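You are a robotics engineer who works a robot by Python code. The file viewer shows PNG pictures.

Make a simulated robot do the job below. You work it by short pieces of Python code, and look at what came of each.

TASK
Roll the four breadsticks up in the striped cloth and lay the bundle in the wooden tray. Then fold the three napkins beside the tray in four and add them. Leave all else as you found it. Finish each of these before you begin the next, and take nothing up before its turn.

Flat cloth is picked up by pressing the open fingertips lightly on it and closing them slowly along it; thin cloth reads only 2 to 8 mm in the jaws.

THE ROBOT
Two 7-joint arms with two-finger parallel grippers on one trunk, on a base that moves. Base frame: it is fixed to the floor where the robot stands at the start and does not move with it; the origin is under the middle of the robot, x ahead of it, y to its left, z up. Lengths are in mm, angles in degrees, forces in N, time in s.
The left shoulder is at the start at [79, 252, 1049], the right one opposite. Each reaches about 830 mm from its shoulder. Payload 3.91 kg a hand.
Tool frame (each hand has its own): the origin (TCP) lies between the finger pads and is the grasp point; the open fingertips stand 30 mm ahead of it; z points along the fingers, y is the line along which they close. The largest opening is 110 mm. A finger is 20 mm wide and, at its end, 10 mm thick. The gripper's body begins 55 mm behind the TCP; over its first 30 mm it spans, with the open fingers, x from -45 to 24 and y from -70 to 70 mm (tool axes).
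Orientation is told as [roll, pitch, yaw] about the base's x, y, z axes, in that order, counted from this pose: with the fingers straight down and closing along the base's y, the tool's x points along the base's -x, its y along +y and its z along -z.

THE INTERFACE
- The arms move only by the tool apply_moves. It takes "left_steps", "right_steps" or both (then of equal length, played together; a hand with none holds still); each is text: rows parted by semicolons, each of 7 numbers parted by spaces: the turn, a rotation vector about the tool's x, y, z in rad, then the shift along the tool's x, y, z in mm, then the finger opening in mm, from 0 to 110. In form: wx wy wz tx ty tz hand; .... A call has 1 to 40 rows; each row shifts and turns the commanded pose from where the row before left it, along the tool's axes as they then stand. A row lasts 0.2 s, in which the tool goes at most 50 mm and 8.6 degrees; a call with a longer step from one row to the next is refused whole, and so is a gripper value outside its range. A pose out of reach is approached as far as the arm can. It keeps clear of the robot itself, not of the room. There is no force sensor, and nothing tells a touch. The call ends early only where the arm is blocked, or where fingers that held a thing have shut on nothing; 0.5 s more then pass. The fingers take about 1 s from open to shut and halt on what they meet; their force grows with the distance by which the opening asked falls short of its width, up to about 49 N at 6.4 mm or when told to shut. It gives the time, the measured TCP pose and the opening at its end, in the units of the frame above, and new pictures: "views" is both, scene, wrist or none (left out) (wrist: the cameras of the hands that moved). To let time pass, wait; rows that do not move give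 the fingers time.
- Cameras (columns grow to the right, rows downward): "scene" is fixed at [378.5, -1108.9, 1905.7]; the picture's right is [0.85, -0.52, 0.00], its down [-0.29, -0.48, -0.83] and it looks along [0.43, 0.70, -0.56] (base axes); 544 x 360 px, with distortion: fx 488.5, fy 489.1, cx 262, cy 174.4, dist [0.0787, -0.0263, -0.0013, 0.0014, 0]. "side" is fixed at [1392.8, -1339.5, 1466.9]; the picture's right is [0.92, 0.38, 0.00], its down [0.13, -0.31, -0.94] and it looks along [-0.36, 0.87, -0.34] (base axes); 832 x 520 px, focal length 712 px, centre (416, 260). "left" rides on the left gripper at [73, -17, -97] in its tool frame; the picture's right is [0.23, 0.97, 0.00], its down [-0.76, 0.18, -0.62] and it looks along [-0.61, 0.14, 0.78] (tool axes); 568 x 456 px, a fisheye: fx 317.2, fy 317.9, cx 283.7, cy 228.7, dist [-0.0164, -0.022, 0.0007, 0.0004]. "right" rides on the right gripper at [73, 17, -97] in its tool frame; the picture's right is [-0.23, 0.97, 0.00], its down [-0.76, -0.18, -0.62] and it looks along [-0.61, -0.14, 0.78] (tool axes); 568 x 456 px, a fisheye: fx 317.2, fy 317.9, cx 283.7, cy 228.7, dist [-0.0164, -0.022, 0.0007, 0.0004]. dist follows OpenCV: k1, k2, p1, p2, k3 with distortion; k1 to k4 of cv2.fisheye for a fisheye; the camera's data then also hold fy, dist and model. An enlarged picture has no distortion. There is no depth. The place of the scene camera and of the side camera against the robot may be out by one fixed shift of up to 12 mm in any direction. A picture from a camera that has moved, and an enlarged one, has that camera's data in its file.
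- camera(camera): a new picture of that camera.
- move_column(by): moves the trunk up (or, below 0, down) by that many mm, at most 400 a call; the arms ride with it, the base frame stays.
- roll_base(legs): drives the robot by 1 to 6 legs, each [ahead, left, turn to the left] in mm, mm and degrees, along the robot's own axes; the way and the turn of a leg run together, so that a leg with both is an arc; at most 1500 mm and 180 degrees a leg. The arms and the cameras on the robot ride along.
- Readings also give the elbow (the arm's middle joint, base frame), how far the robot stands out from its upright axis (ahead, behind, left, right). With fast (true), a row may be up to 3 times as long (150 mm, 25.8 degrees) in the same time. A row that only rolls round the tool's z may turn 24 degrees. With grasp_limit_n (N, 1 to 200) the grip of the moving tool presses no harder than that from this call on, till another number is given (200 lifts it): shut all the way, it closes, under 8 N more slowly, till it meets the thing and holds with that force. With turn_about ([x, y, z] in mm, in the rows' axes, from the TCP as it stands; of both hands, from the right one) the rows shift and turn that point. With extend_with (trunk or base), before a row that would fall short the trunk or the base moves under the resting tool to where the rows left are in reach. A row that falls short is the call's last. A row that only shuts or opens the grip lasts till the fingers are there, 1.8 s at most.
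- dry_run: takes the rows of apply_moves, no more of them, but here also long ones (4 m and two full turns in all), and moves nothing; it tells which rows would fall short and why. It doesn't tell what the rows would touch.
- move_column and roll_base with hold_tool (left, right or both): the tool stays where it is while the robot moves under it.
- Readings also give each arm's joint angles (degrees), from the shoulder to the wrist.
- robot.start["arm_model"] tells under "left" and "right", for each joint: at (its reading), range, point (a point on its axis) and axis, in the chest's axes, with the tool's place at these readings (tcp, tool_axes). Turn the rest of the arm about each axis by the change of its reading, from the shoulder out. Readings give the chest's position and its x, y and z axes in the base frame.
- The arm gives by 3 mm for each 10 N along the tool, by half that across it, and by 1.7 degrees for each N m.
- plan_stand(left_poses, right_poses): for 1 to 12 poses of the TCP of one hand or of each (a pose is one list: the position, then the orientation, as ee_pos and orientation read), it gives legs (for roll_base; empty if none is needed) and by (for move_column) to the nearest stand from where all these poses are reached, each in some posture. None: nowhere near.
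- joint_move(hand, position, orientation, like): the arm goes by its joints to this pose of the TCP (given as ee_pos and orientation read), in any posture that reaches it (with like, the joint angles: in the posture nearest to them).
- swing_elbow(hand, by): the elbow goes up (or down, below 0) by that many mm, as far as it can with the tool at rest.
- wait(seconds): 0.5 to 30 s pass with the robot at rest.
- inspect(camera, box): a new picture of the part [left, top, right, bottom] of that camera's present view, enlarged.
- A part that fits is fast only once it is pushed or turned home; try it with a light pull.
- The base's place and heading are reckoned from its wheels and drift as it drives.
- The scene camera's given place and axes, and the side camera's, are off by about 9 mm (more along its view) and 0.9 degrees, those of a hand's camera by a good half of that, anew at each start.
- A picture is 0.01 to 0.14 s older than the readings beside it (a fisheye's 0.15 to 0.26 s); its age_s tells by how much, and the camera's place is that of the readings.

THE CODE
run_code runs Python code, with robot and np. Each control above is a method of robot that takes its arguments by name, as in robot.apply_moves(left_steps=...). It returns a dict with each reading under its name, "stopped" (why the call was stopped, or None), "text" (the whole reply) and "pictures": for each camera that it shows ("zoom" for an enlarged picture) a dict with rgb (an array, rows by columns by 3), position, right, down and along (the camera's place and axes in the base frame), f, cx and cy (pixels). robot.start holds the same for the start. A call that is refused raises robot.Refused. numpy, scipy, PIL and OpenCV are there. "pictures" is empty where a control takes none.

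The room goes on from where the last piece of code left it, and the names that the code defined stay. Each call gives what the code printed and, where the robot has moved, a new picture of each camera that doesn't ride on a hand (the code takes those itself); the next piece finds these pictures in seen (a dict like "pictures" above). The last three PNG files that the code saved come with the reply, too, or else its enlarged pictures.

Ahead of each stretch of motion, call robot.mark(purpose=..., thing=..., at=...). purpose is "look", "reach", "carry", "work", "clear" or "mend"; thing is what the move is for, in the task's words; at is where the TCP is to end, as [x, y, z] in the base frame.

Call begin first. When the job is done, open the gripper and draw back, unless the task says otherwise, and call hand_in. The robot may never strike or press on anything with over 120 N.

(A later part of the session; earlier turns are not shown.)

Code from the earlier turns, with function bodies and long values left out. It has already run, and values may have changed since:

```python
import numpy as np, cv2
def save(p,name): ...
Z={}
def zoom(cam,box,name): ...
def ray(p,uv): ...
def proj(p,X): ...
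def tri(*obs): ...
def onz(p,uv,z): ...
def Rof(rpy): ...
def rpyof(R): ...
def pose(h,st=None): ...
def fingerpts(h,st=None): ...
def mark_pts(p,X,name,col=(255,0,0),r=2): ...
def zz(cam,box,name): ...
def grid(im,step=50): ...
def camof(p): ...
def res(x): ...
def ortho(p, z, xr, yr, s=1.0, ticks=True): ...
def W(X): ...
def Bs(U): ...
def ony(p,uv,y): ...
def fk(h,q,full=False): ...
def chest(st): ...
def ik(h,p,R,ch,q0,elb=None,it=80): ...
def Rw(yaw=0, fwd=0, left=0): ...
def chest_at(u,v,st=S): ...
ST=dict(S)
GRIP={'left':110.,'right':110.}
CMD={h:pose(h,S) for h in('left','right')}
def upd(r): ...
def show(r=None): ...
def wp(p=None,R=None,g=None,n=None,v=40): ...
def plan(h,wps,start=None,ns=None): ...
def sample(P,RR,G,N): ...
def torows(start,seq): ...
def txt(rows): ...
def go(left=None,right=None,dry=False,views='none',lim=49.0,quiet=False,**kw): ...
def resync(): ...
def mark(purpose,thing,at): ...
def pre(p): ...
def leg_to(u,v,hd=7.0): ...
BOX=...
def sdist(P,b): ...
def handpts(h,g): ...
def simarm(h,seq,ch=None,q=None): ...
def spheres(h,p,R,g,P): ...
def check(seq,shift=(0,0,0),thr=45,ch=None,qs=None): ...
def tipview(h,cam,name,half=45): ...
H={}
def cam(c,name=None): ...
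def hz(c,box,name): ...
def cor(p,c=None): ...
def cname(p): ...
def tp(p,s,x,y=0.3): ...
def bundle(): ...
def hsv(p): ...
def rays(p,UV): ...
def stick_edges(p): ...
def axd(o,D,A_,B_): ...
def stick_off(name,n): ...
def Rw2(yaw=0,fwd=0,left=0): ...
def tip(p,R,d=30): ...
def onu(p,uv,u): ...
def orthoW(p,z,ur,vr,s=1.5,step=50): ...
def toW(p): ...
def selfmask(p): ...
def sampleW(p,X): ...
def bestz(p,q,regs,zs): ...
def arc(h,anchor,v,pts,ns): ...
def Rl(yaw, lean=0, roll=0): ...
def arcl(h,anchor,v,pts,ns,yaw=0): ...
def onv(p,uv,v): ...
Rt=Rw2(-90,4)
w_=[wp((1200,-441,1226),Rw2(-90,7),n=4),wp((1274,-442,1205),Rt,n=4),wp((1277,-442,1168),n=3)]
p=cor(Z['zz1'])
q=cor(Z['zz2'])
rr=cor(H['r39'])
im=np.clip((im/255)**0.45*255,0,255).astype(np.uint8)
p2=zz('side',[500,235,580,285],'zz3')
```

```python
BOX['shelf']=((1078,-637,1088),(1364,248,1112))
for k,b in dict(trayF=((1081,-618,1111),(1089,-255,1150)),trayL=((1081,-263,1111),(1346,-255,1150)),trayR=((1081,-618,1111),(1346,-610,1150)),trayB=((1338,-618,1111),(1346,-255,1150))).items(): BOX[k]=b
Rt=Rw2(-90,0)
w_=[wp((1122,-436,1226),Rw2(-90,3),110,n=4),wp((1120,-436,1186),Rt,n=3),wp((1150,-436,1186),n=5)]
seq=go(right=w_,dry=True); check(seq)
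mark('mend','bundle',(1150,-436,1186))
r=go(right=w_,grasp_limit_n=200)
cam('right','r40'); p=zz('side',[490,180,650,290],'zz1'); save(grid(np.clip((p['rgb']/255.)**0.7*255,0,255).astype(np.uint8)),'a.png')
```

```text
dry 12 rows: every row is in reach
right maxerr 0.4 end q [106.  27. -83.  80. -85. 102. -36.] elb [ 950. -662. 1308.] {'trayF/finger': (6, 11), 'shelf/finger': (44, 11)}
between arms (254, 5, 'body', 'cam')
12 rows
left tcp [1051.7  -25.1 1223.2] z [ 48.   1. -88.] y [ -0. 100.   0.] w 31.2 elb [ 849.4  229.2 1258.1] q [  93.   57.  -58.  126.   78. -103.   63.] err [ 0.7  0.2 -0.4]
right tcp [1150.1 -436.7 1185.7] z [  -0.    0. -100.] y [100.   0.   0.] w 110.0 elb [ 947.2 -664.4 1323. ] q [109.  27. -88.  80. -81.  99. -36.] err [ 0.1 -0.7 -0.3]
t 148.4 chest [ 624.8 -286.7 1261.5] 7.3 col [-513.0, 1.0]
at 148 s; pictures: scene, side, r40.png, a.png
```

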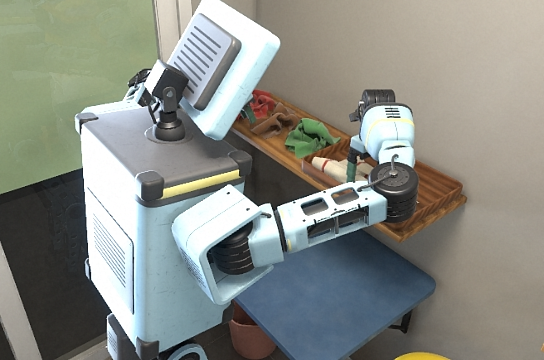

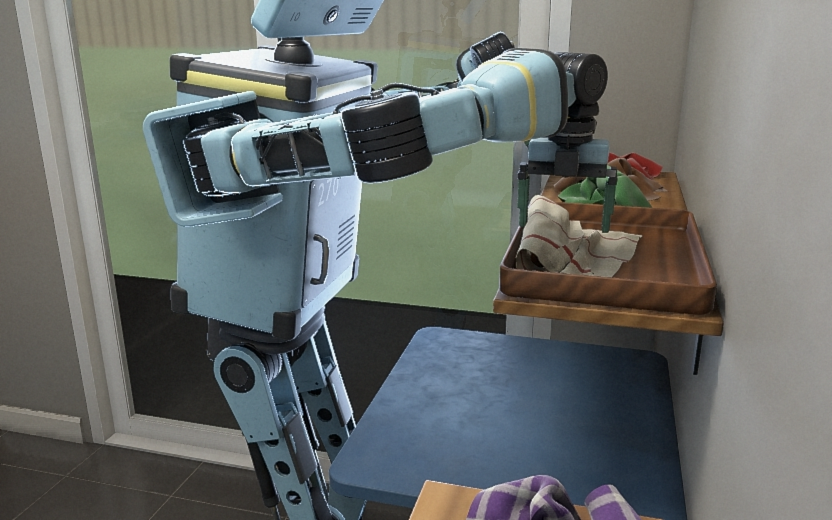

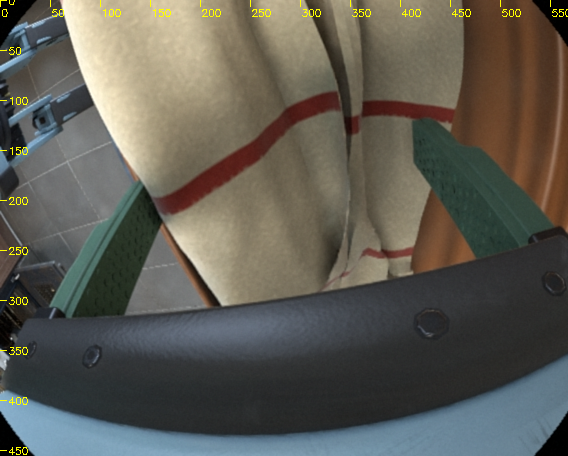

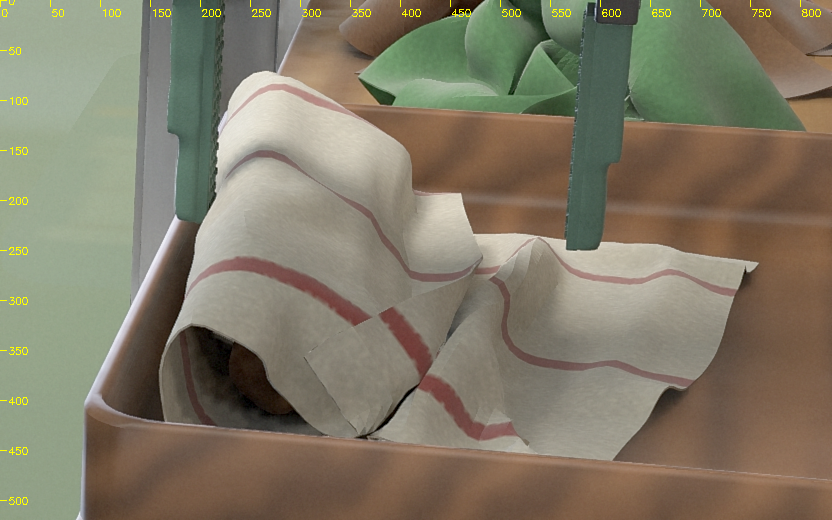

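```python
w_=[wp((1160,-436,1185),n=2),wp((1168,-436,1164),n=3),wp((1182,-436,1160),n=3)]
mark('mend','bundle',(1182,-436,1160))
r=go(right=w_)
cam('right','r41'); p=zz('side',[500,180,660,290],'zz1'); save(grid(np.clip((p['rgb']/255.)**0.6*255,0,255).astype(np.uint8)),'a.png')
```

```text
8 rows
left tcp [1051.7  -25.1 1223.3] z [ 48.   1. -88.] y [ -0. 100.   0.] w 31.2 elb [ 849.4  229.2 1258.1] q [  93.   57.  -58.  126.   78. -103.   63.] err [ 0.7  0.2 -0.3]
right tcp [1181.6 -435.8 1159.8] z [  -0.    0. -100.] y [100.  -0.   0.] w 110.0 elb [ 957.7 -644.5 1310.1] q [106.  24. -89.  72. -83.  97. -42.] err [-0.4  0.2 -0.2]
t 150.6 chest [ 624.9 -286.8 1261.5] 7.3 col [-513.0, 1.0]
at 151 s; pictures: scene, side, r41.png, a.png
```

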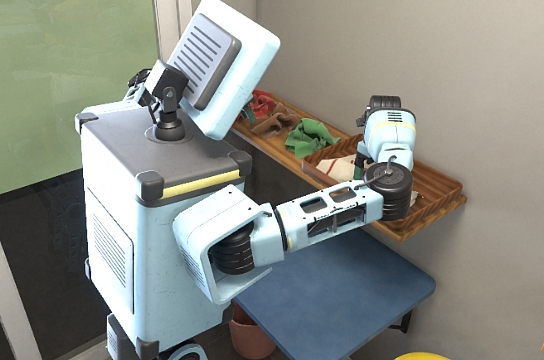

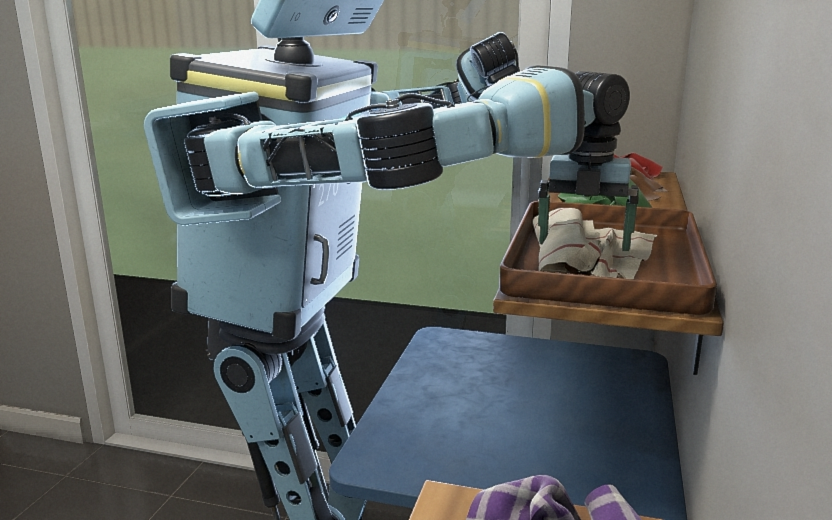

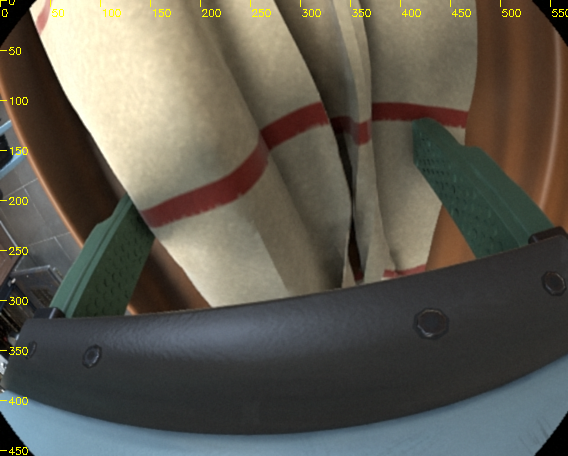

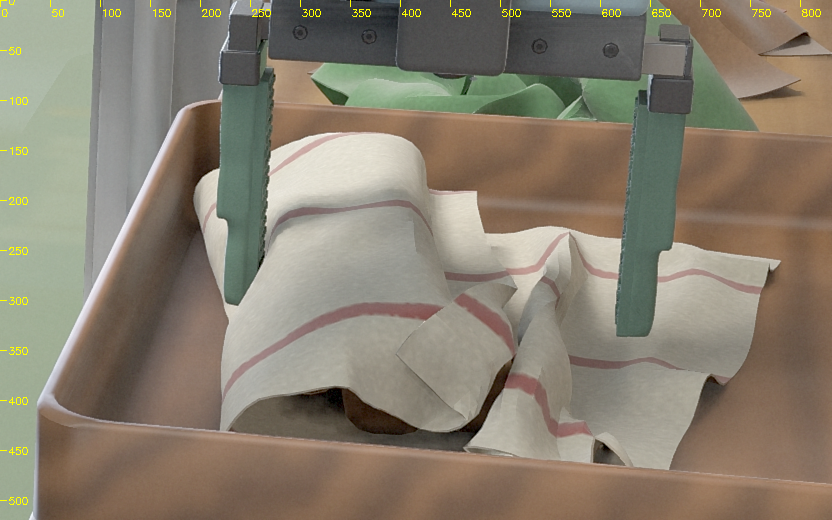

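```python
p=cor(Z['zz1'])
print([W(onz(p,uv,1126)) for uv in((780,262),(760,292),(727,382),(668,468))])
print([W(onz(cor(H['r41']),uv,1120)) for uv in((466,118),(476,20),(435,200),(425,268))])
Rr=[wp((1178,-436,1215),n=3),wp((1195,-410,1232),Rl(0,14),26,n=13)]
Lw=[wp(n=3),wp(tip((1090,-130,1225),Rl(0,22)),Rl(0,22),26,n=13)]
seq=go(left=Lw,right=Rr,dry=True); check(seq)
```

```text
[array([1301. , -317.6, 1126. ]), array([1292.7, -355.5, 1126. ]), array([1278.7, -455.2, 1126. ]), array([1259.5, -539.4, 1126. ])]
[array([1266.8, -432.6, 1120. ]), array([1275.2, -387.3, 1120. ]), array([1251.2, -474.4, 1120. ]), array([1248.8, -523.3, 1120. ])]
dry 16 rows: every row is in reach
left maxerr 0.4 end q [ 100.   35.  -62.  111.   80. -111.   71.] elb [ 933.  133. 1286.] {'door/elbow': (40, 0)}
right maxerr 0.5 end q [ 112.   22.  -86.   75.  -90.   94. -127.] elb [ 953. -637. 1343.] {'shelf/finger': (41, 0), 'trayF/finger': (26, 0)}
between arms (156, 15, 'body', 'body')
at 151 s; pictures: scene, side
```

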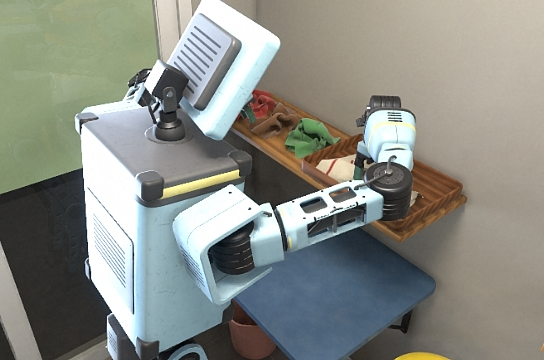

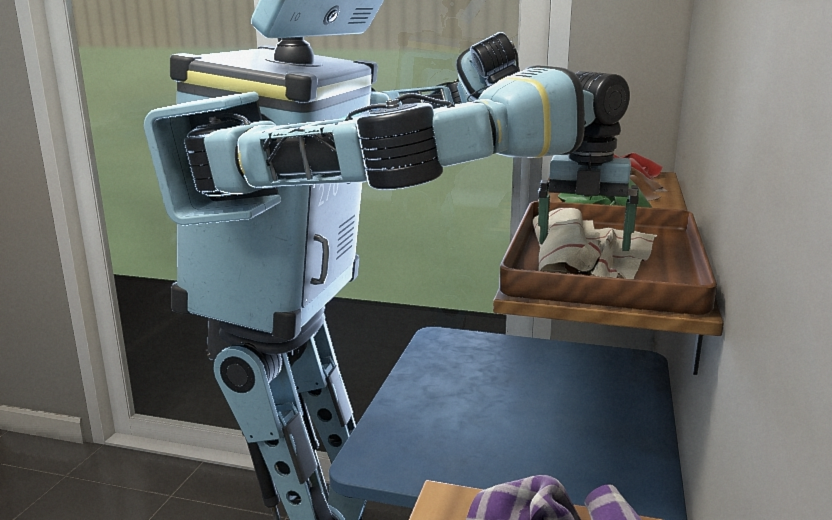

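```python
mark('mend','striped cloth',(1225,-550,1232))
r=go(left=Lw,right=Rr,quiet=True)
r=robot.roll_base(legs=[[32,-140,0]]); upd(r); resync(); show(r); print(ST['robot x, y, heading'])
Lw=[wp(tip((1268,-335,1190),Rl(0,12)),Rl(0,12),n=5)]
Rr=[wp(tip((1238,-540,1185),Rl(0,10)),Rl(0,10),n=5)]
seq=go(left=Lw,right=Rr,dry=True); check(seq)
r=go(left=Lw,right=Rr)
cam('right','r42'); cam('left','l42')
save(np.hstack([orthoW(cor(H['l42']),1127,(1100,1370),(-480,-240),2.3),orthoW(cor(H['r42']),1120,(1100,1370),(-640,-400),2.3)]),'b.png')
```

```text
left tcp [1111.5 -266.  1252.4] z [ 37.   0. -93.] y [ -0. 100.   0.] w 25.2 elb [ 948.9    8.5 1325.9] q [ 109.   38.  -74.  111.   86. -102.   72.] err [0. 0. 0.]
right tcp [1227.2 -545.6 1231.9] z [ 24.   0. -97.] y [  0. 100.   0.] w 26.2 elb [ 985.1 -773.7 1341.3] q [ 112.   22.  -85.   75.  -91.   94. -127.] err [0. 0. 0.]
t 156.2 chest [ 656.3 -423.  1261.7] 7.1 col [-513.0, 1.0]
[717.3, -338.8, 6.8]
dry 5 rows: every row is in reach
left maxerr 0.4 end q [107.  11. -80.  58.  83. -97.  46.] elb [1003. -134. 1322.] {}
right maxerr 0.0 end q [ 110.   19.  -86.   70.  -89.   96. -129.] elb [ 991. -757. 1334.] {}
between arms (68, 4, 'body', 'body')
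5 rows
left tcp [1261.8 -336.9 1219.1] z [ 21.   0. -98.] y [  0. 100.   0.] w 25.2 elb [1003.  -136.3 1322. ] q [107.  11. -80.  58.  83. -97.  46.] err [ 0.1 -1.9 -0.2]
right tcp [1233.3 -541.5 1214.6] z [ 18.  -0. -98.] y [ -0. 100.   0.] w 26.2 elb [ 992.2 -758.5 1333. ] q [ 110.   19.  -86.   70.  -89.   96. -130.] err [ 0.5 -1.5  0.1]
t 158.3 chest [ 656.3 -424.7 1261.7] 7.2 col [-513.0, 1.0]
at 158 s; pictures: scene, side, r42.png, l42.png, b.png
```

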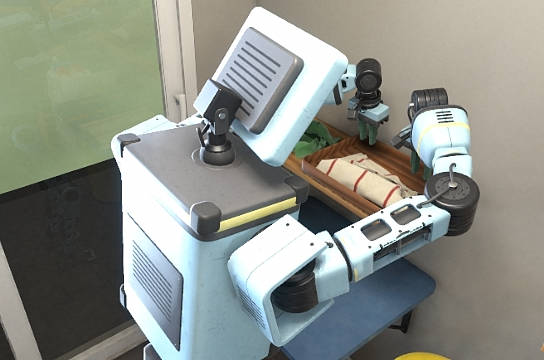

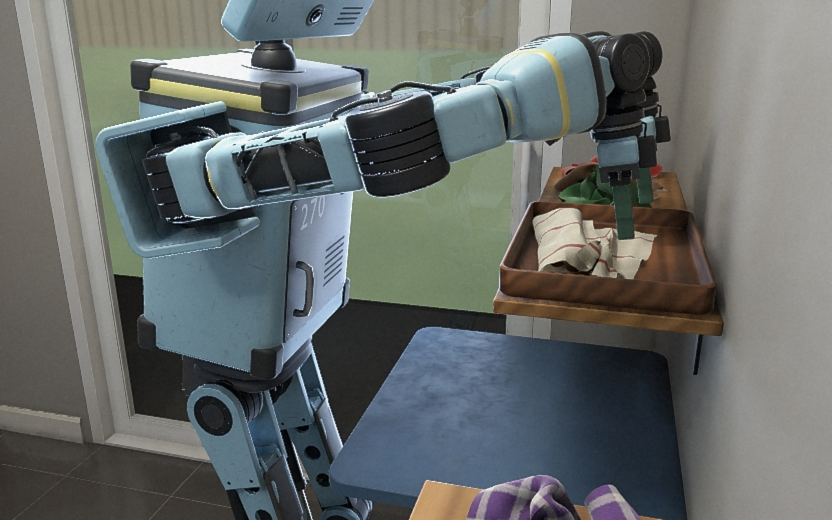

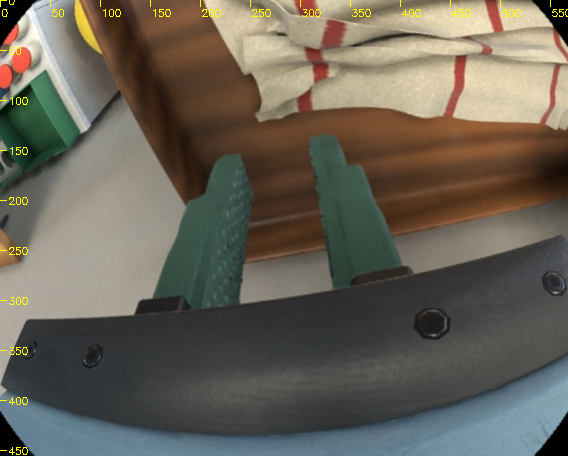

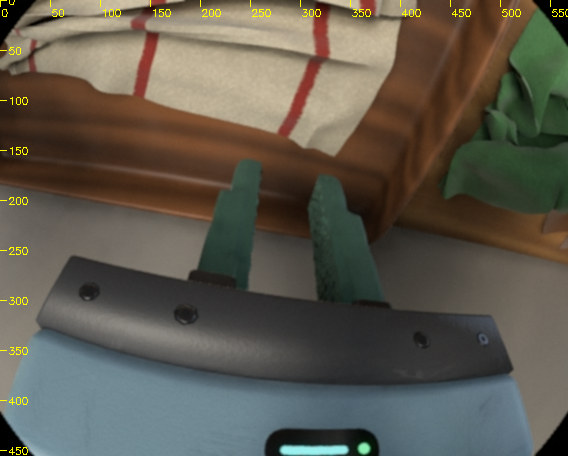

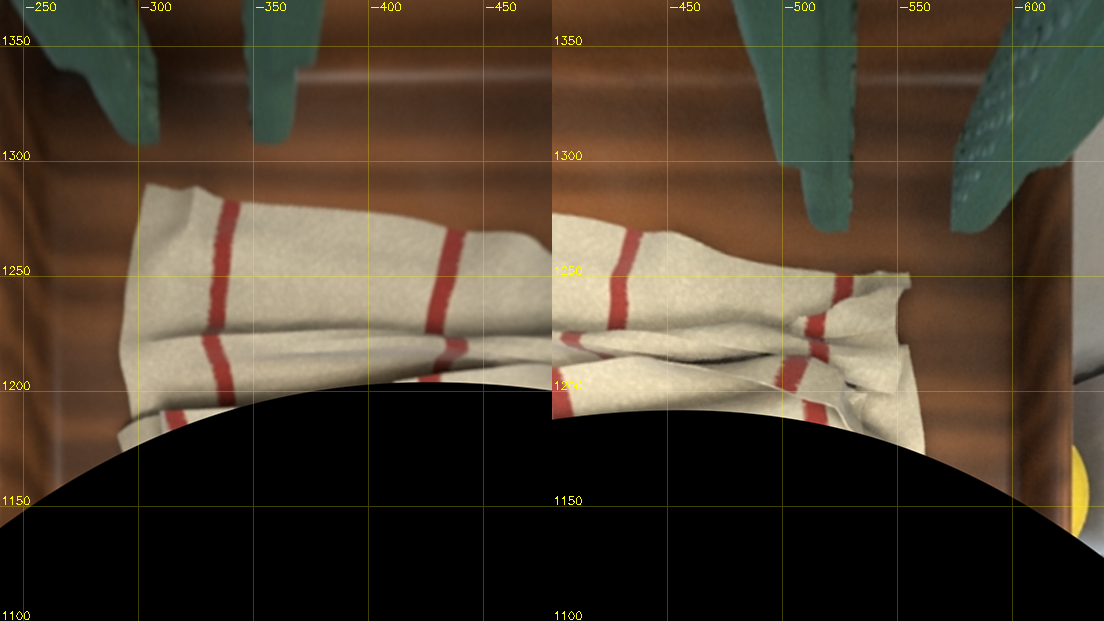

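```python
p=hz('right',[220,10,400,150],'rz'); save(grid(p['rgb']),'a.png')
p=zz('side',[585,215,665,285],'zz1'); save(grid(np.clip((p['rgb']/255.)**0.7*255,0,255).astype(np.uint8)),'b.png')
print(W(tri((cor(H['l42']),(139,96)),(cor(H['r42']),(449,117)))[0]),W(tri((cor(H['l42']),(283,134)),(cor(H['r42']),(545,124)))[0]),W(tri((cor(H['l42']),(32,71)),(cor(H['r42']),(304,111)))[0]))
print(bestz(H['r41'],H['r42'],[((1230,1330),(-470,-380))],np.arange(1100,1135,1.)))
```

```text
[1268.8 -437.7 1126.1] [1282.5 -340.1 1123.6] [1246.7 -527.9 1131.7]
(np.float64(1117.0), np.float64(0.92))
at 158 s; pictures: a.png, b.png
```

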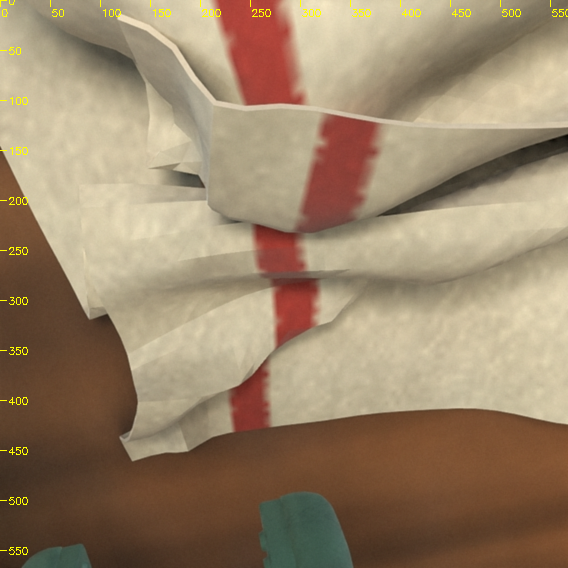

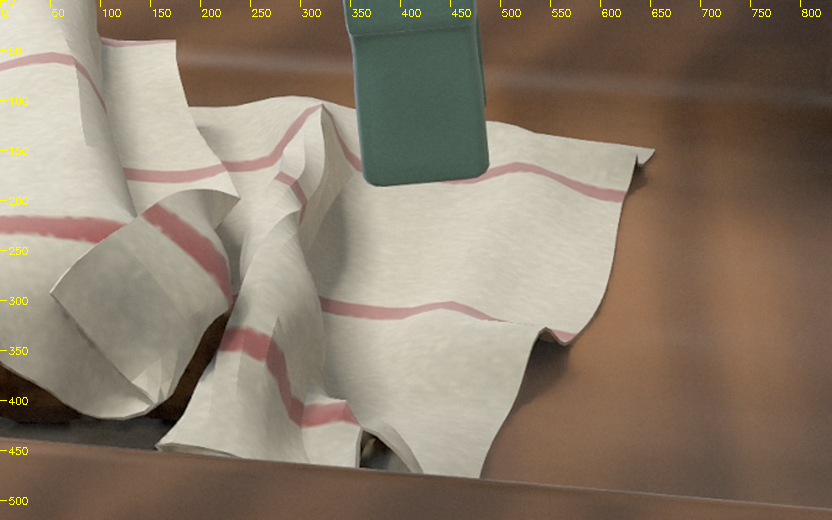

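```python
RBl=Rl(-8,5); RBr=Rl(-7,4)
Lw=[wp(tip((1281,-327,1135),RBl),RBl,27,n=4),wp(tip((1281,-327,1121),RBl),n=3)]
Rr=[wp(tip((1251,-499,1132),RBr),RBr,27,n=4),wp(tip((1251,-499,1116),RBr),n=3)]
seq=go(left=Lw,right=Rr,dry=True); check(seq)
mark('mend','striped cloth',Rr[-1]['p'])
r=go(left=Lw,right=Rr)
cam('right','r43'); cam('left','l43');
```

```text
dry 7 rows: every row is in reach
left maxerr 0.5 end q [102.   8. -81.  47.  84. -96.  31.] elb [1009. -155. 1289.] {'shelf/finger': (8, 6), 'trayL/finger': (34, 5), 'wall/body': (38, 3), 'trayB/finger': (44, 6)}
right maxerr 0.4 end q [ 104.    9.  -88.   56.  -89.   94. -126.] elb [1007. -701. 1300.] {'shelf/finger': (3, 6)}
between arms (35, 6, 'body', 'body')
7 rows
left tcp [1278.7 -328.6 1152.3] z [   9.   -1. -100.] y [13. 99.  0.] w 25.2 elb [1009.5 -157.1 1288.1] q [101.   8. -80.  47.  83. -96.  31.] err [ 0.3 -1.9  1.4]
right tcp [1249.2 -500.4 1145.5] z [   7.   -1. -100.] y [12. 99. -0.] w 26.2 elb [1007.  -702.1 1300.1] q [ 104.    9.  -88.   56.  -89.   94. -126.] err [ 0.3 -1.6 -0.4]
t 160.3 chest [ 656.2 -424.8 1261.7] 7.1 col [-513.0, 1.0]
at 160 s; pictures: scene, side, r43.png, l43.png
```

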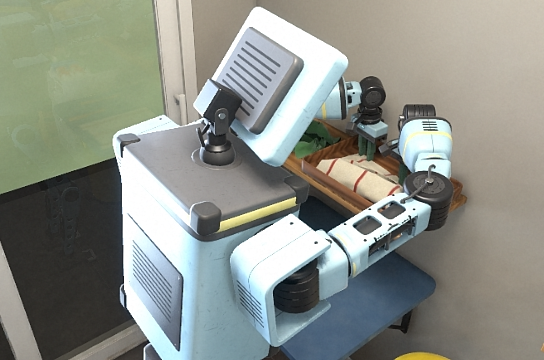

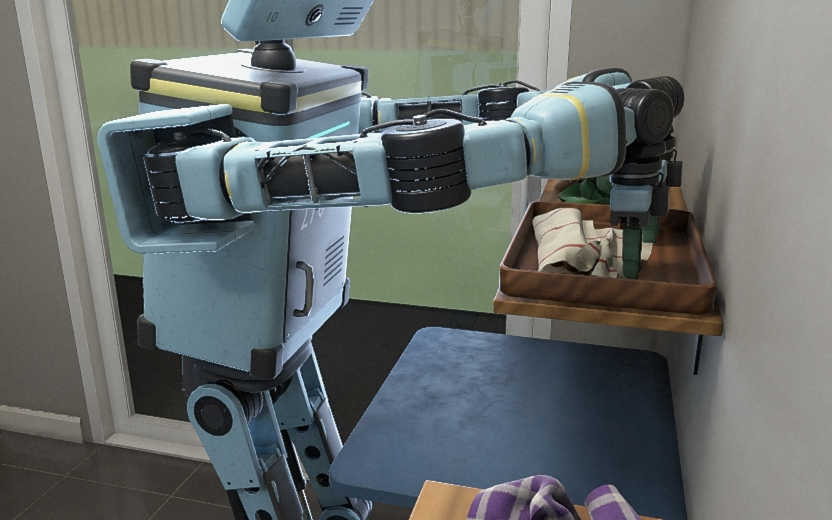

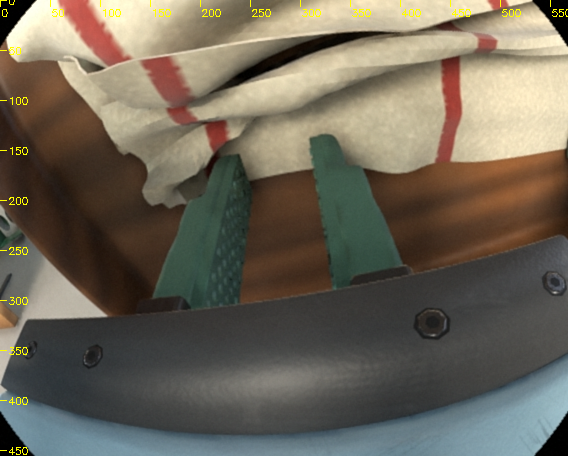

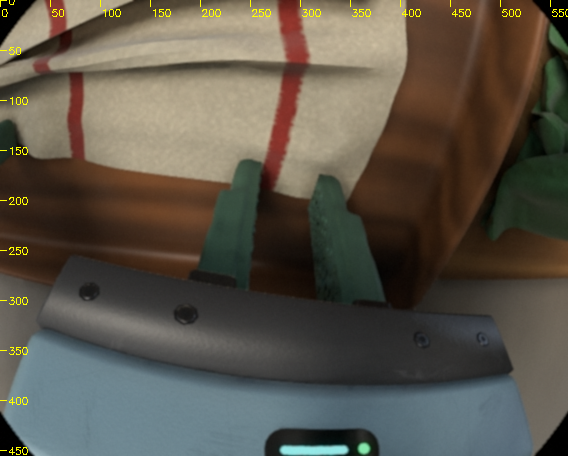

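```python
GRIP['left']=25.; GRIP['right']=26.
r=go(left=[wp(tip((1281,-327,1119.8),RBl),n=2)],right=[wp(tip((1251,-499,1112),RBr),n=2)])
ez=W(pose('right',ST)[0]-CMD['right'][0])[2]
if ez>1.0:
    zr=1112+ez-2.8
    r=go(left=[wp(tip((1280,-336,1119.8),RBl),g=0,n=6),wp(n=1)],right=[wp(tip((1252,-491,zr),RBr),g=0,n=6),wp(n=1)])
cam('right','r44'); cam('left','l44');
```

```text
2 rows
left tcp [1278.5 -328.6 1152.3] z [   9.   -1. -100.] y [13. 99. -0.] w 25.2 elb [1009.5 -157.1 1288.1] q [101.   8. -80.  47.  83. -96.  31.] err [ 0.1 -1.9  2.6]
right tcp [1248.9 -500.4 1145.2] z [   7.   -1. -100.] y [12. 99.  0.] w 26.2 elb [1007.1 -702.  1299. ] q [ 104.    9.  -88.   56.  -89.   94. -126.] err [-0.  -1.7  3.3]
t 161.0 chest [ 655.6 -425.  1262. ] 7.1 col [-513.0, 1.0]
7 rows
left tcp [1277.3 -336.2 1152.2] z [   9.   -1. -100.] y [14. 99.  0.] w 1.5 elb [1009.7 -163.3 1288. ] q [101.   7. -80.  46.  83. -96.  31.] err [-0.2 -0.5  2.5]
right tcp [1249.9 -492.6 1145.1] z [   7.   -1. -100.] y [12. 99. -0.] w 1.5 elb [1006.8 -693.9 1300.1] q [ 104.    8.  -88.   55.  -90.   94. -126.] err [-0.  -1.8  2.7]
t 163.2 chest [ 655.7 -425.  1261.8] 7.1 col [-513.0, 1.0]
at 163 s; pictures: scene, side, r44.png, l44.png
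```

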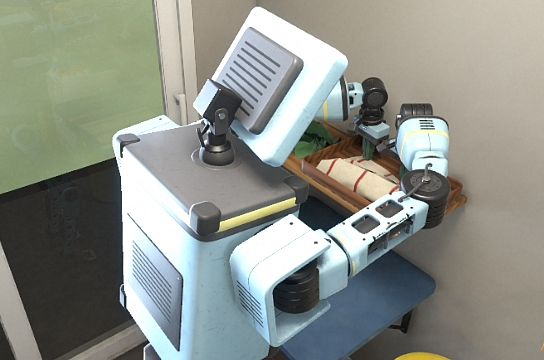

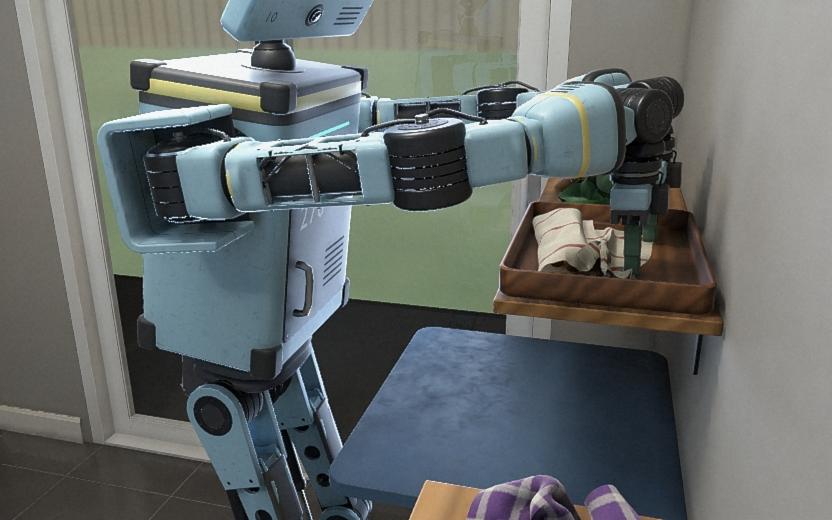

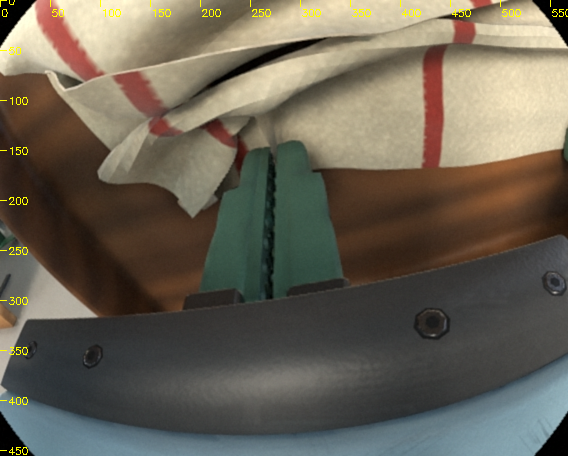

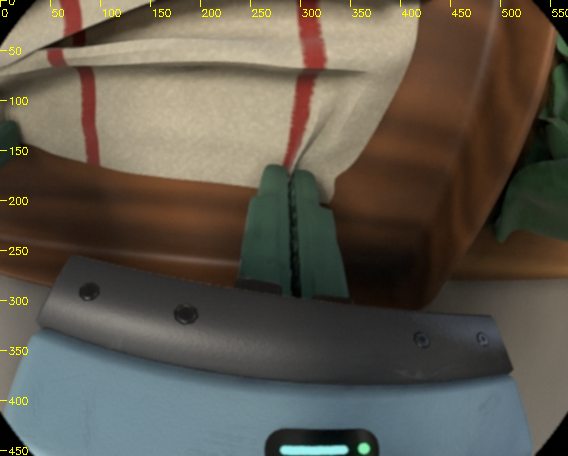

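```python
ZF={'left':1122.3,'right':1115.3}
def tw(h,u,v,dz,R,n=None,g=None,Z_=None): return wp(tip((u,v,(Z_ or ZF)[h]+dz),R),R,g,n)
Ra=Rl(-4,8); Rb=Rl(0,14)
Lw=[tw('left',1280,-335,35,Ra,2),tw('left',1258,-333,88,Rb,3)]
Rr=[tw('right',1268,-491,35,Ra,2),tw('right',1255,-491,88,Rb,3)]
seq=go(left=Lw,right=Rr,dry=True); check(seq)
mark('mend','striped cloth',Rr[-1]['p'])
r=go(left=Lw,right=Rr)
cam('right','r45'); cam('left','l45'); p=zz('side',[515,170,675,290],'zz1'); save(grid(np.clip((p['rgb']/255.)**0.6*255,0,255).astype(np.uint8)),'a.png')
```

```text
dry 5 rows: every row is in reach
left maxerr 0.5 end q [108.  14. -78.  63.  82. -99.  49.] elb [ 999. -124. 1327.] {'wall/body': (41, 0), 'shelf/finger': (26, 0)}
right maxerr 0.5 end q [ 112.   11.  -86.   62.  -91.   94. -129.] elb [ 996. -710. 1345.] {'shelf/finger': (19, 0)}
between arms (18, 1, 'body', 'body')
5 rows
left tcp [1251.2 -334.9 1239.7] z [ 24.   0. -97.] y [  0. 100.   1.] w 1.5 elb [1000.1 -125.8 1329.9] q [109.  13. -78.  63.  83. -99.  49.] err [ 0.5 -1.9  0.3]
right tcp [1247.3 -492.1 1232.9] z [ 24.  -0. -97.] y [  0. 100.  -0.] w 1.3 elb [ 997.7 -711.9 1344.9] q [ 112.   11.  -86.   62.  -91.   94. -129.] err [-0.4 -1.1  0.5]
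t 165.3 chest [ 657.2 -425.  1261.6] 7.3 col [-513.0, 1.0]
at 165 s; pictures: scene, side, r45.png, l45.png, a.png
```

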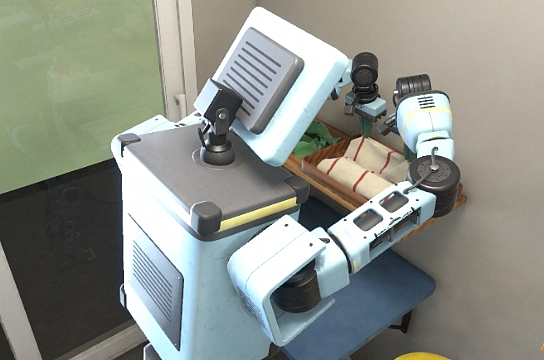

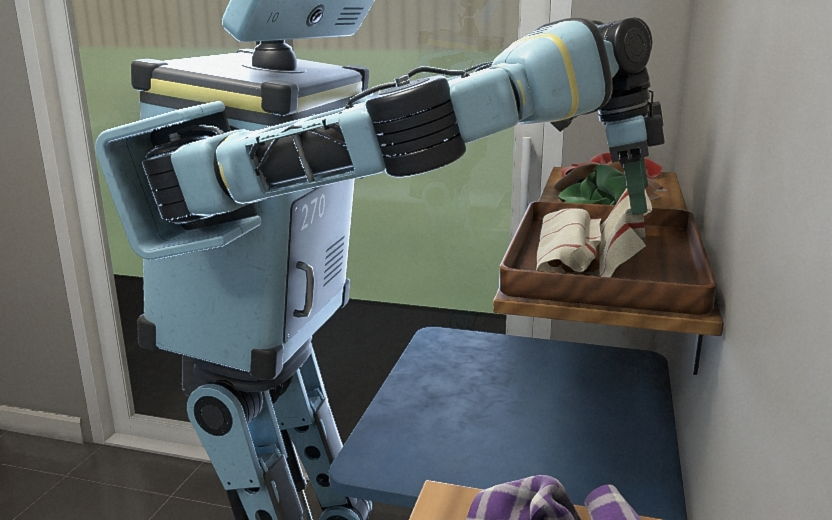

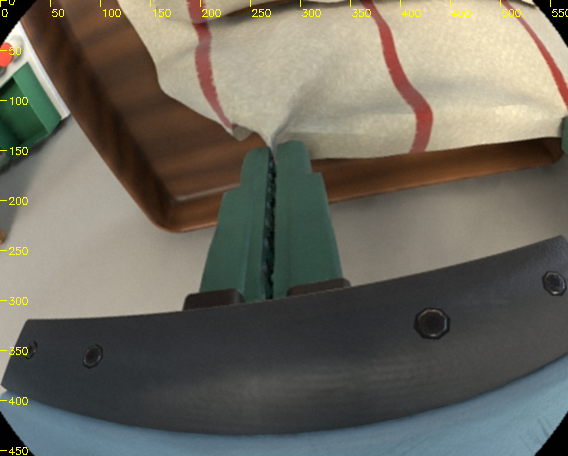

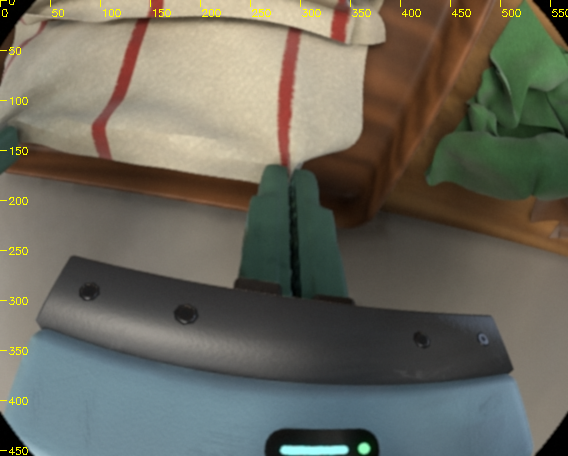

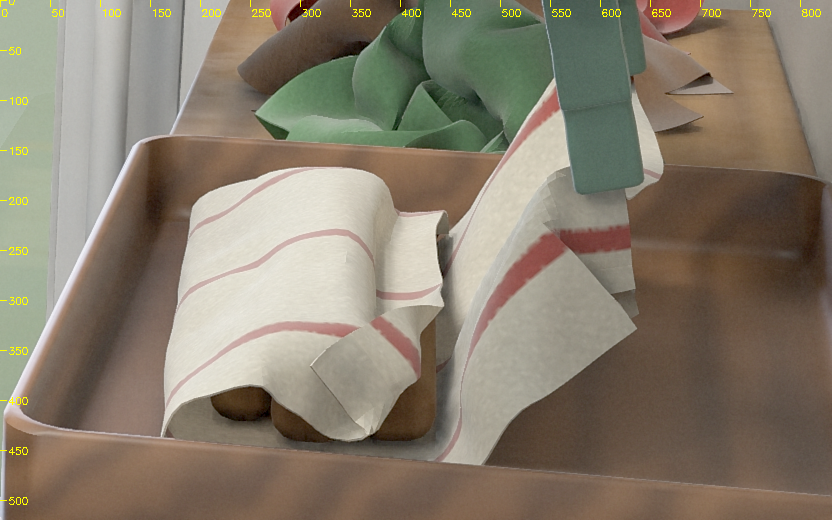

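```python
p=cor(Z['zz1'])
print('ends',[onv(p,uv,-535) for uv in((211,400),(272,405),(436,410),(430,438),(168,402),(300,326),(360,331))])
print('mid',[onv(p,uv,-432) for uv in((178,305),(255,265),(340,232),(374,260),(380,296),(440,289))])
print('left',[onv(p,uv,-335) for uv in((189,236),(250,195),(295,171),(345,168),(397,212),(440,213))])
pts=[(20,100,18),(-25,100,18),(-58,76,16),(-76,50,14)]; ns=[2,2,2,3]
Lw=[tw('left',1203+du,-333,dz,Rl(0,th),n) for (du,dz,th),n in zip(pts,ns)]
Rr=[tw('right',1201+du,-491,dz,Rl(0,th),n) for (du,dz,th),n in zip(pts,ns)]
seq=go(left=Lw,right=Rr,dry=True); check(seq)
```

```text
ends [array([1141.6, -535. , 1137.9]), array([1161.2, -535. , 1138. ]), array([1212.9, -535. , 1141.1]), array([1211.9, -535. , 1131.5]), array([1127.7, -535. , 1135.9]), array([1168.2, -535. , 1165.7]), array([1187.1, -535. , 1165.6])]
mid [array([1120.6, -432. , 1137.2]), array([1146.8, -432. , 1154.3]), array([1175.3, -432. , 1168.7]), array([1187.7, -432. , 1159.5]), array([1190.8, -432. , 1146.4]), array([1211. , -432. , 1150.7])]
left [array([1115.3, -335. , 1135.1]), array([1137.5, -335. , 1153.3]), array([1153.7, -335. , 1164.1]), array([1172.3, -335. , 1166.6]), array([1192.9, -335. , 1150.8]), array([1208.7, -335. , 1151.6])]
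dry 9 rows: every row is in reach
left maxerr 0.5 end q [ 104.   27.  -77.  103.   86. -101.   75.] elb [ 984.  -49. 1304.] {'trayF/finger': (35, 8)}
right maxerr 0.5 end q [ 111.   24.  -86.  101.  -90.   94. -102.] elb [ 984. -784. 1334.] {'trayF/finger': (29, 8)}
between arms (19, 0, 'body', 'body')
at 165 s; pictures: scene, side
```

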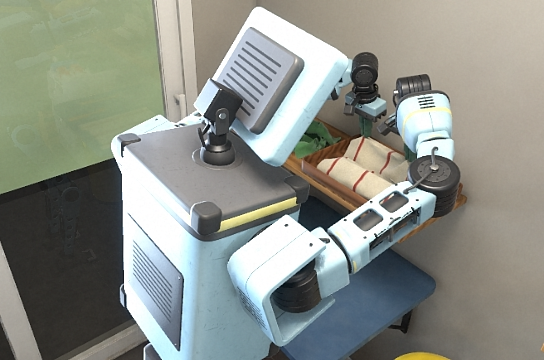

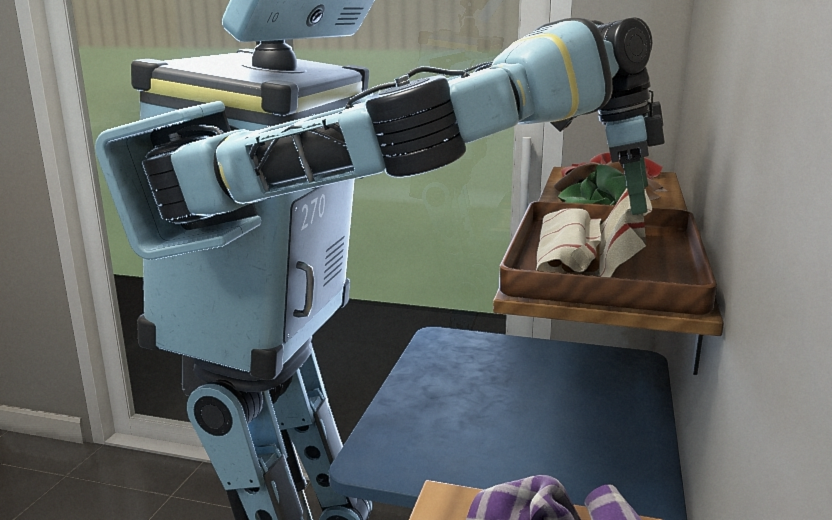

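```python
pts=[(20,100,24),(-22,100,36),(-54,78,46),(-70,54,54)]; ns=[2,2,2,3]
Lw=[tw('left',1207+du,-333,dz,Rl(0,th),n) for (du,dz,th),n in zip(pts,ns)]
Rr=[tw('right',1205+du,-491,dz,Rl(0,th),n) for (du,dz,th),n in zip(pts,ns)]
seq=go(left=Lw,right=Rr,dry=True); check(seq)
```

```text
dry 9 rows: every row is in reach
left maxerr 0.1 end q [105.  32. -88. 130.  45. -97.  95.] elb [ 974.  -25. 1300.] {'trayF/finger': (40, 8)}
right maxerr 0.1 end q [ 113.   26.  -98.  127. -132.   92.  -77.] elb [ 978. -796. 1341.] {'trayF/finger': (33, 8)}
between arms (19, 0, 'body', 'body')
at 165 s; pictures: scene, side
```

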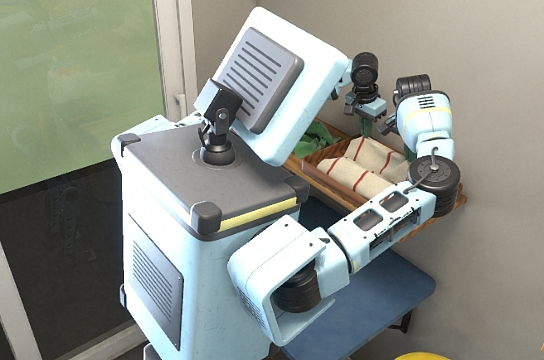

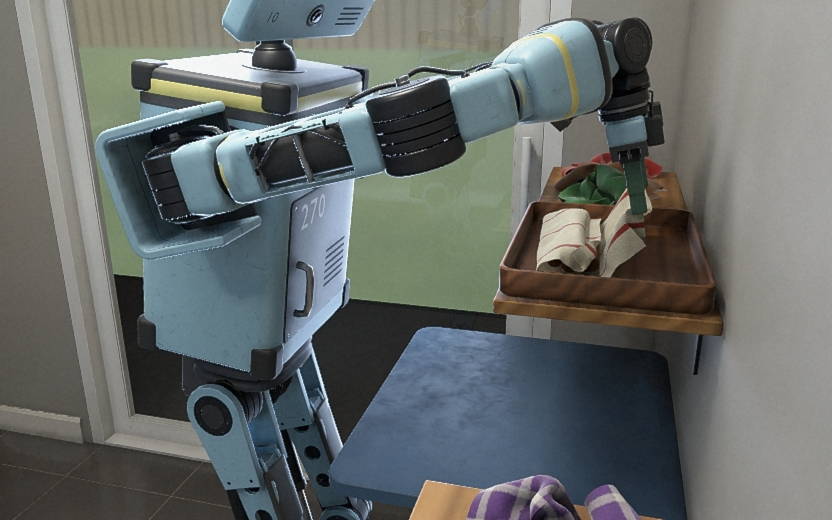

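```python
mark('work','striped cloth',Rr[-1]['p'])
r=go(left=Lw,right=Rr)
def sidez(box,name='a.png',gam=0.7):
    p=zz('side',box,'zz1'); save(grid(np.clip((p['rgb']/255.)**gam*255,0,255).astype(np.uint8)),name); return cor(p)
cam('right','r46'); cam('left','l46'); p=sidez([490,170,650,290])
```

```text
9 rows
left tcp [1113.6 -335.  1193.8] z [ 81.   0. -58.] y [  0. 100.   0.] w 1.5 elb [ 973.9  -26.8 1302.1] q [105.  31. -89. 129.  45. -96.  95.] err [ 0.8 -2.  -0.1]
right tcp [1111.  -492.3 1187. ] z [ 81.  -0. -59.] y [  0. 100.   0.] w 1.3 elb [ 977.9 -798.  1336.9] q [ 112.   26.  -97.  127. -132.   93.  -78.] err [ 0.3 -1.3  0.1]
t 167.6 chest [ 656.7 -424.7 1261.9] 7.2 col [-513.0, 1.0]
at 168 s; pictures: scene, side, r46.png, l46.png, a.png
```

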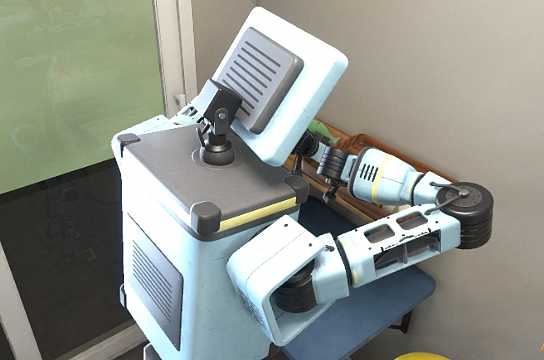

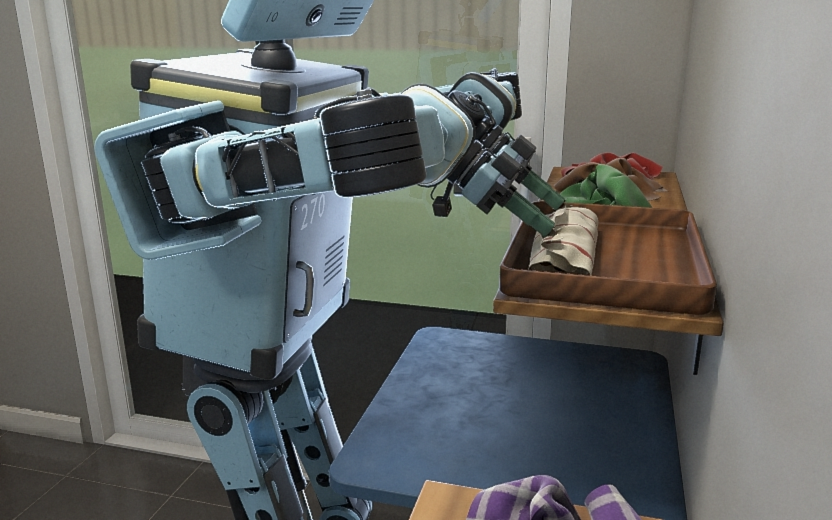

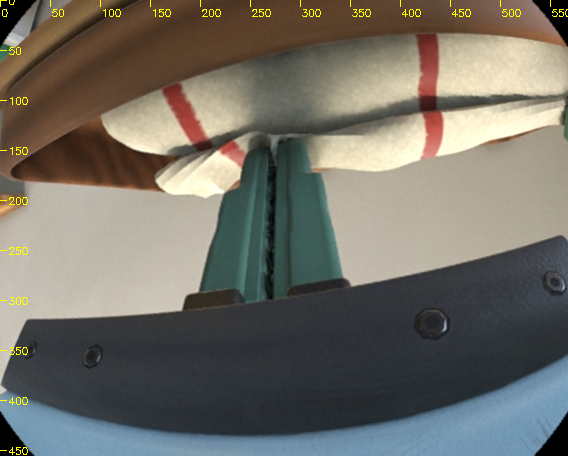

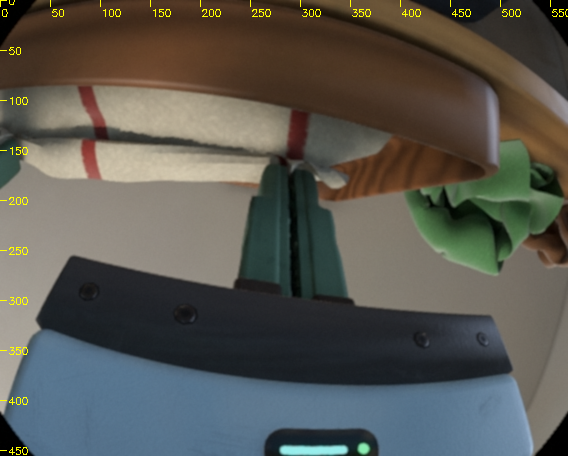

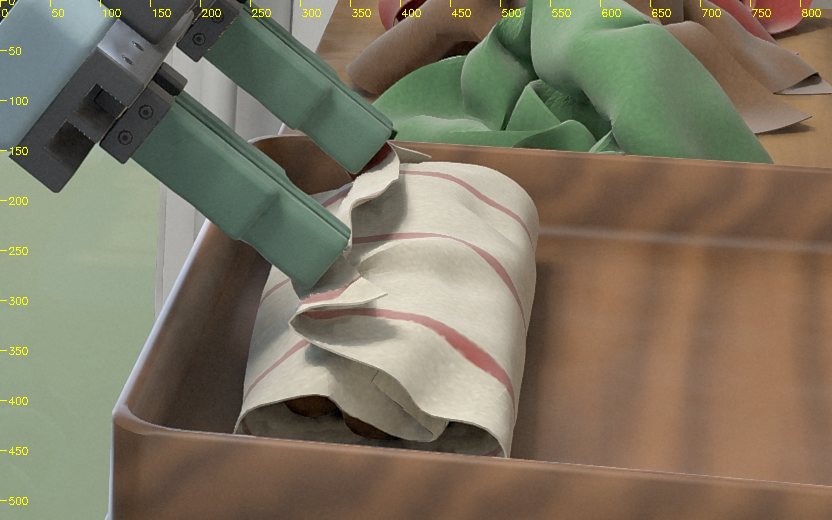

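```python
pts=[(-84,44,60),(-86,44,60),(-104,66,54)]; ns=[3,3,3]
Lw=[tw('left',1207+du,-333,dz,Rl(0,th),n) for (du,dz,th),n in zip(pts,ns)]
Rr=[tw('right',1205+du,-491,dz,Rl(0,th),n) for (du,dz,th),n in zip(pts,ns)]
Lw[1]['g']=Rr[1]['g']=18
seq=go(left=Lw,right=Rr,dry=True); check(seq)
mark('work','striped cloth',Rr[0]['p'])
r=go(left=Lw[:1],right=Rr[:1])
p=sidez([490,170,650,290],'b.png')
mark('clear','striped cloth',Rr[-1]['p'])
r=go(left=Lw[1:],right=Rr[1:])
cam('right','r47'); p=sidez([490,170,650,290])
```

```text
dry 9 rows: every row is in reach
left maxerr 0.4 end q [ 107.   31.  -86.  135.   49. -102.   99.] elb [ 974.  -28. 1310.] {'trayF/finger': (23, 5)}
right maxerr 0.5 end q [ 114.   25.  -94.  133. -129.   98.  -74.] elb [ 977. -793. 1347.] {'shelf/finger': (39, 5), 'trayF/finger': (16, 5)}
between arms (19, 0, 'body', 'body')
3 rows
left tcp [1097.7 -334.9 1181.9] z [ 87.  -0. -50.] y [  0. 100.  -0.] w 1.5 elb [ 976.6  -29.2 1292.1] q [ 104.   31.  -92.  134.   36. -100.  100.] err [ 0.7 -1.9  0.6]
right tcp [1094.8 -492.  1174.6] z [ 87.  -0. -50.] y [  0. 100.  -0.] w 1.3 elb [ 981.9 -789.4 1330.1] q [ 111.   25. -101.  132. -141.   97.  -72.] err [-0.2 -1.   0.3]
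t 168.8 chest [ 656.5 -424.7 1261.9] 7.1 col [-513.0, 1.0]
6 rows
left tcp [1079.8 -334.3 1205.8] z [ 81.  -0. -59.] y [  0. 100.   0.] w 18.4 elb [ 973.8  -28.9 1311. ] q [ 107.   31.  -86.  135.   49. -102.   98.] err [ 1.1 -1.3 -0.1]
right tcp [1077.  -492.2 1198.8] z [ 81.  -0. -58.] y [  0. 100.  -0.] w 17.7 elb [ 977.7 -793.  1346. ] q [ 114.   25.  -94.  133. -129.   98.  -74.] err [ 0.3 -1.2 -0.1]
t 171.8 chest [ 657.1 -424.8 1261.8] 7.2 col [-513.0, 1.0]
at 172 s; pictures: scene, side, b.png, r47.png, a.png
```

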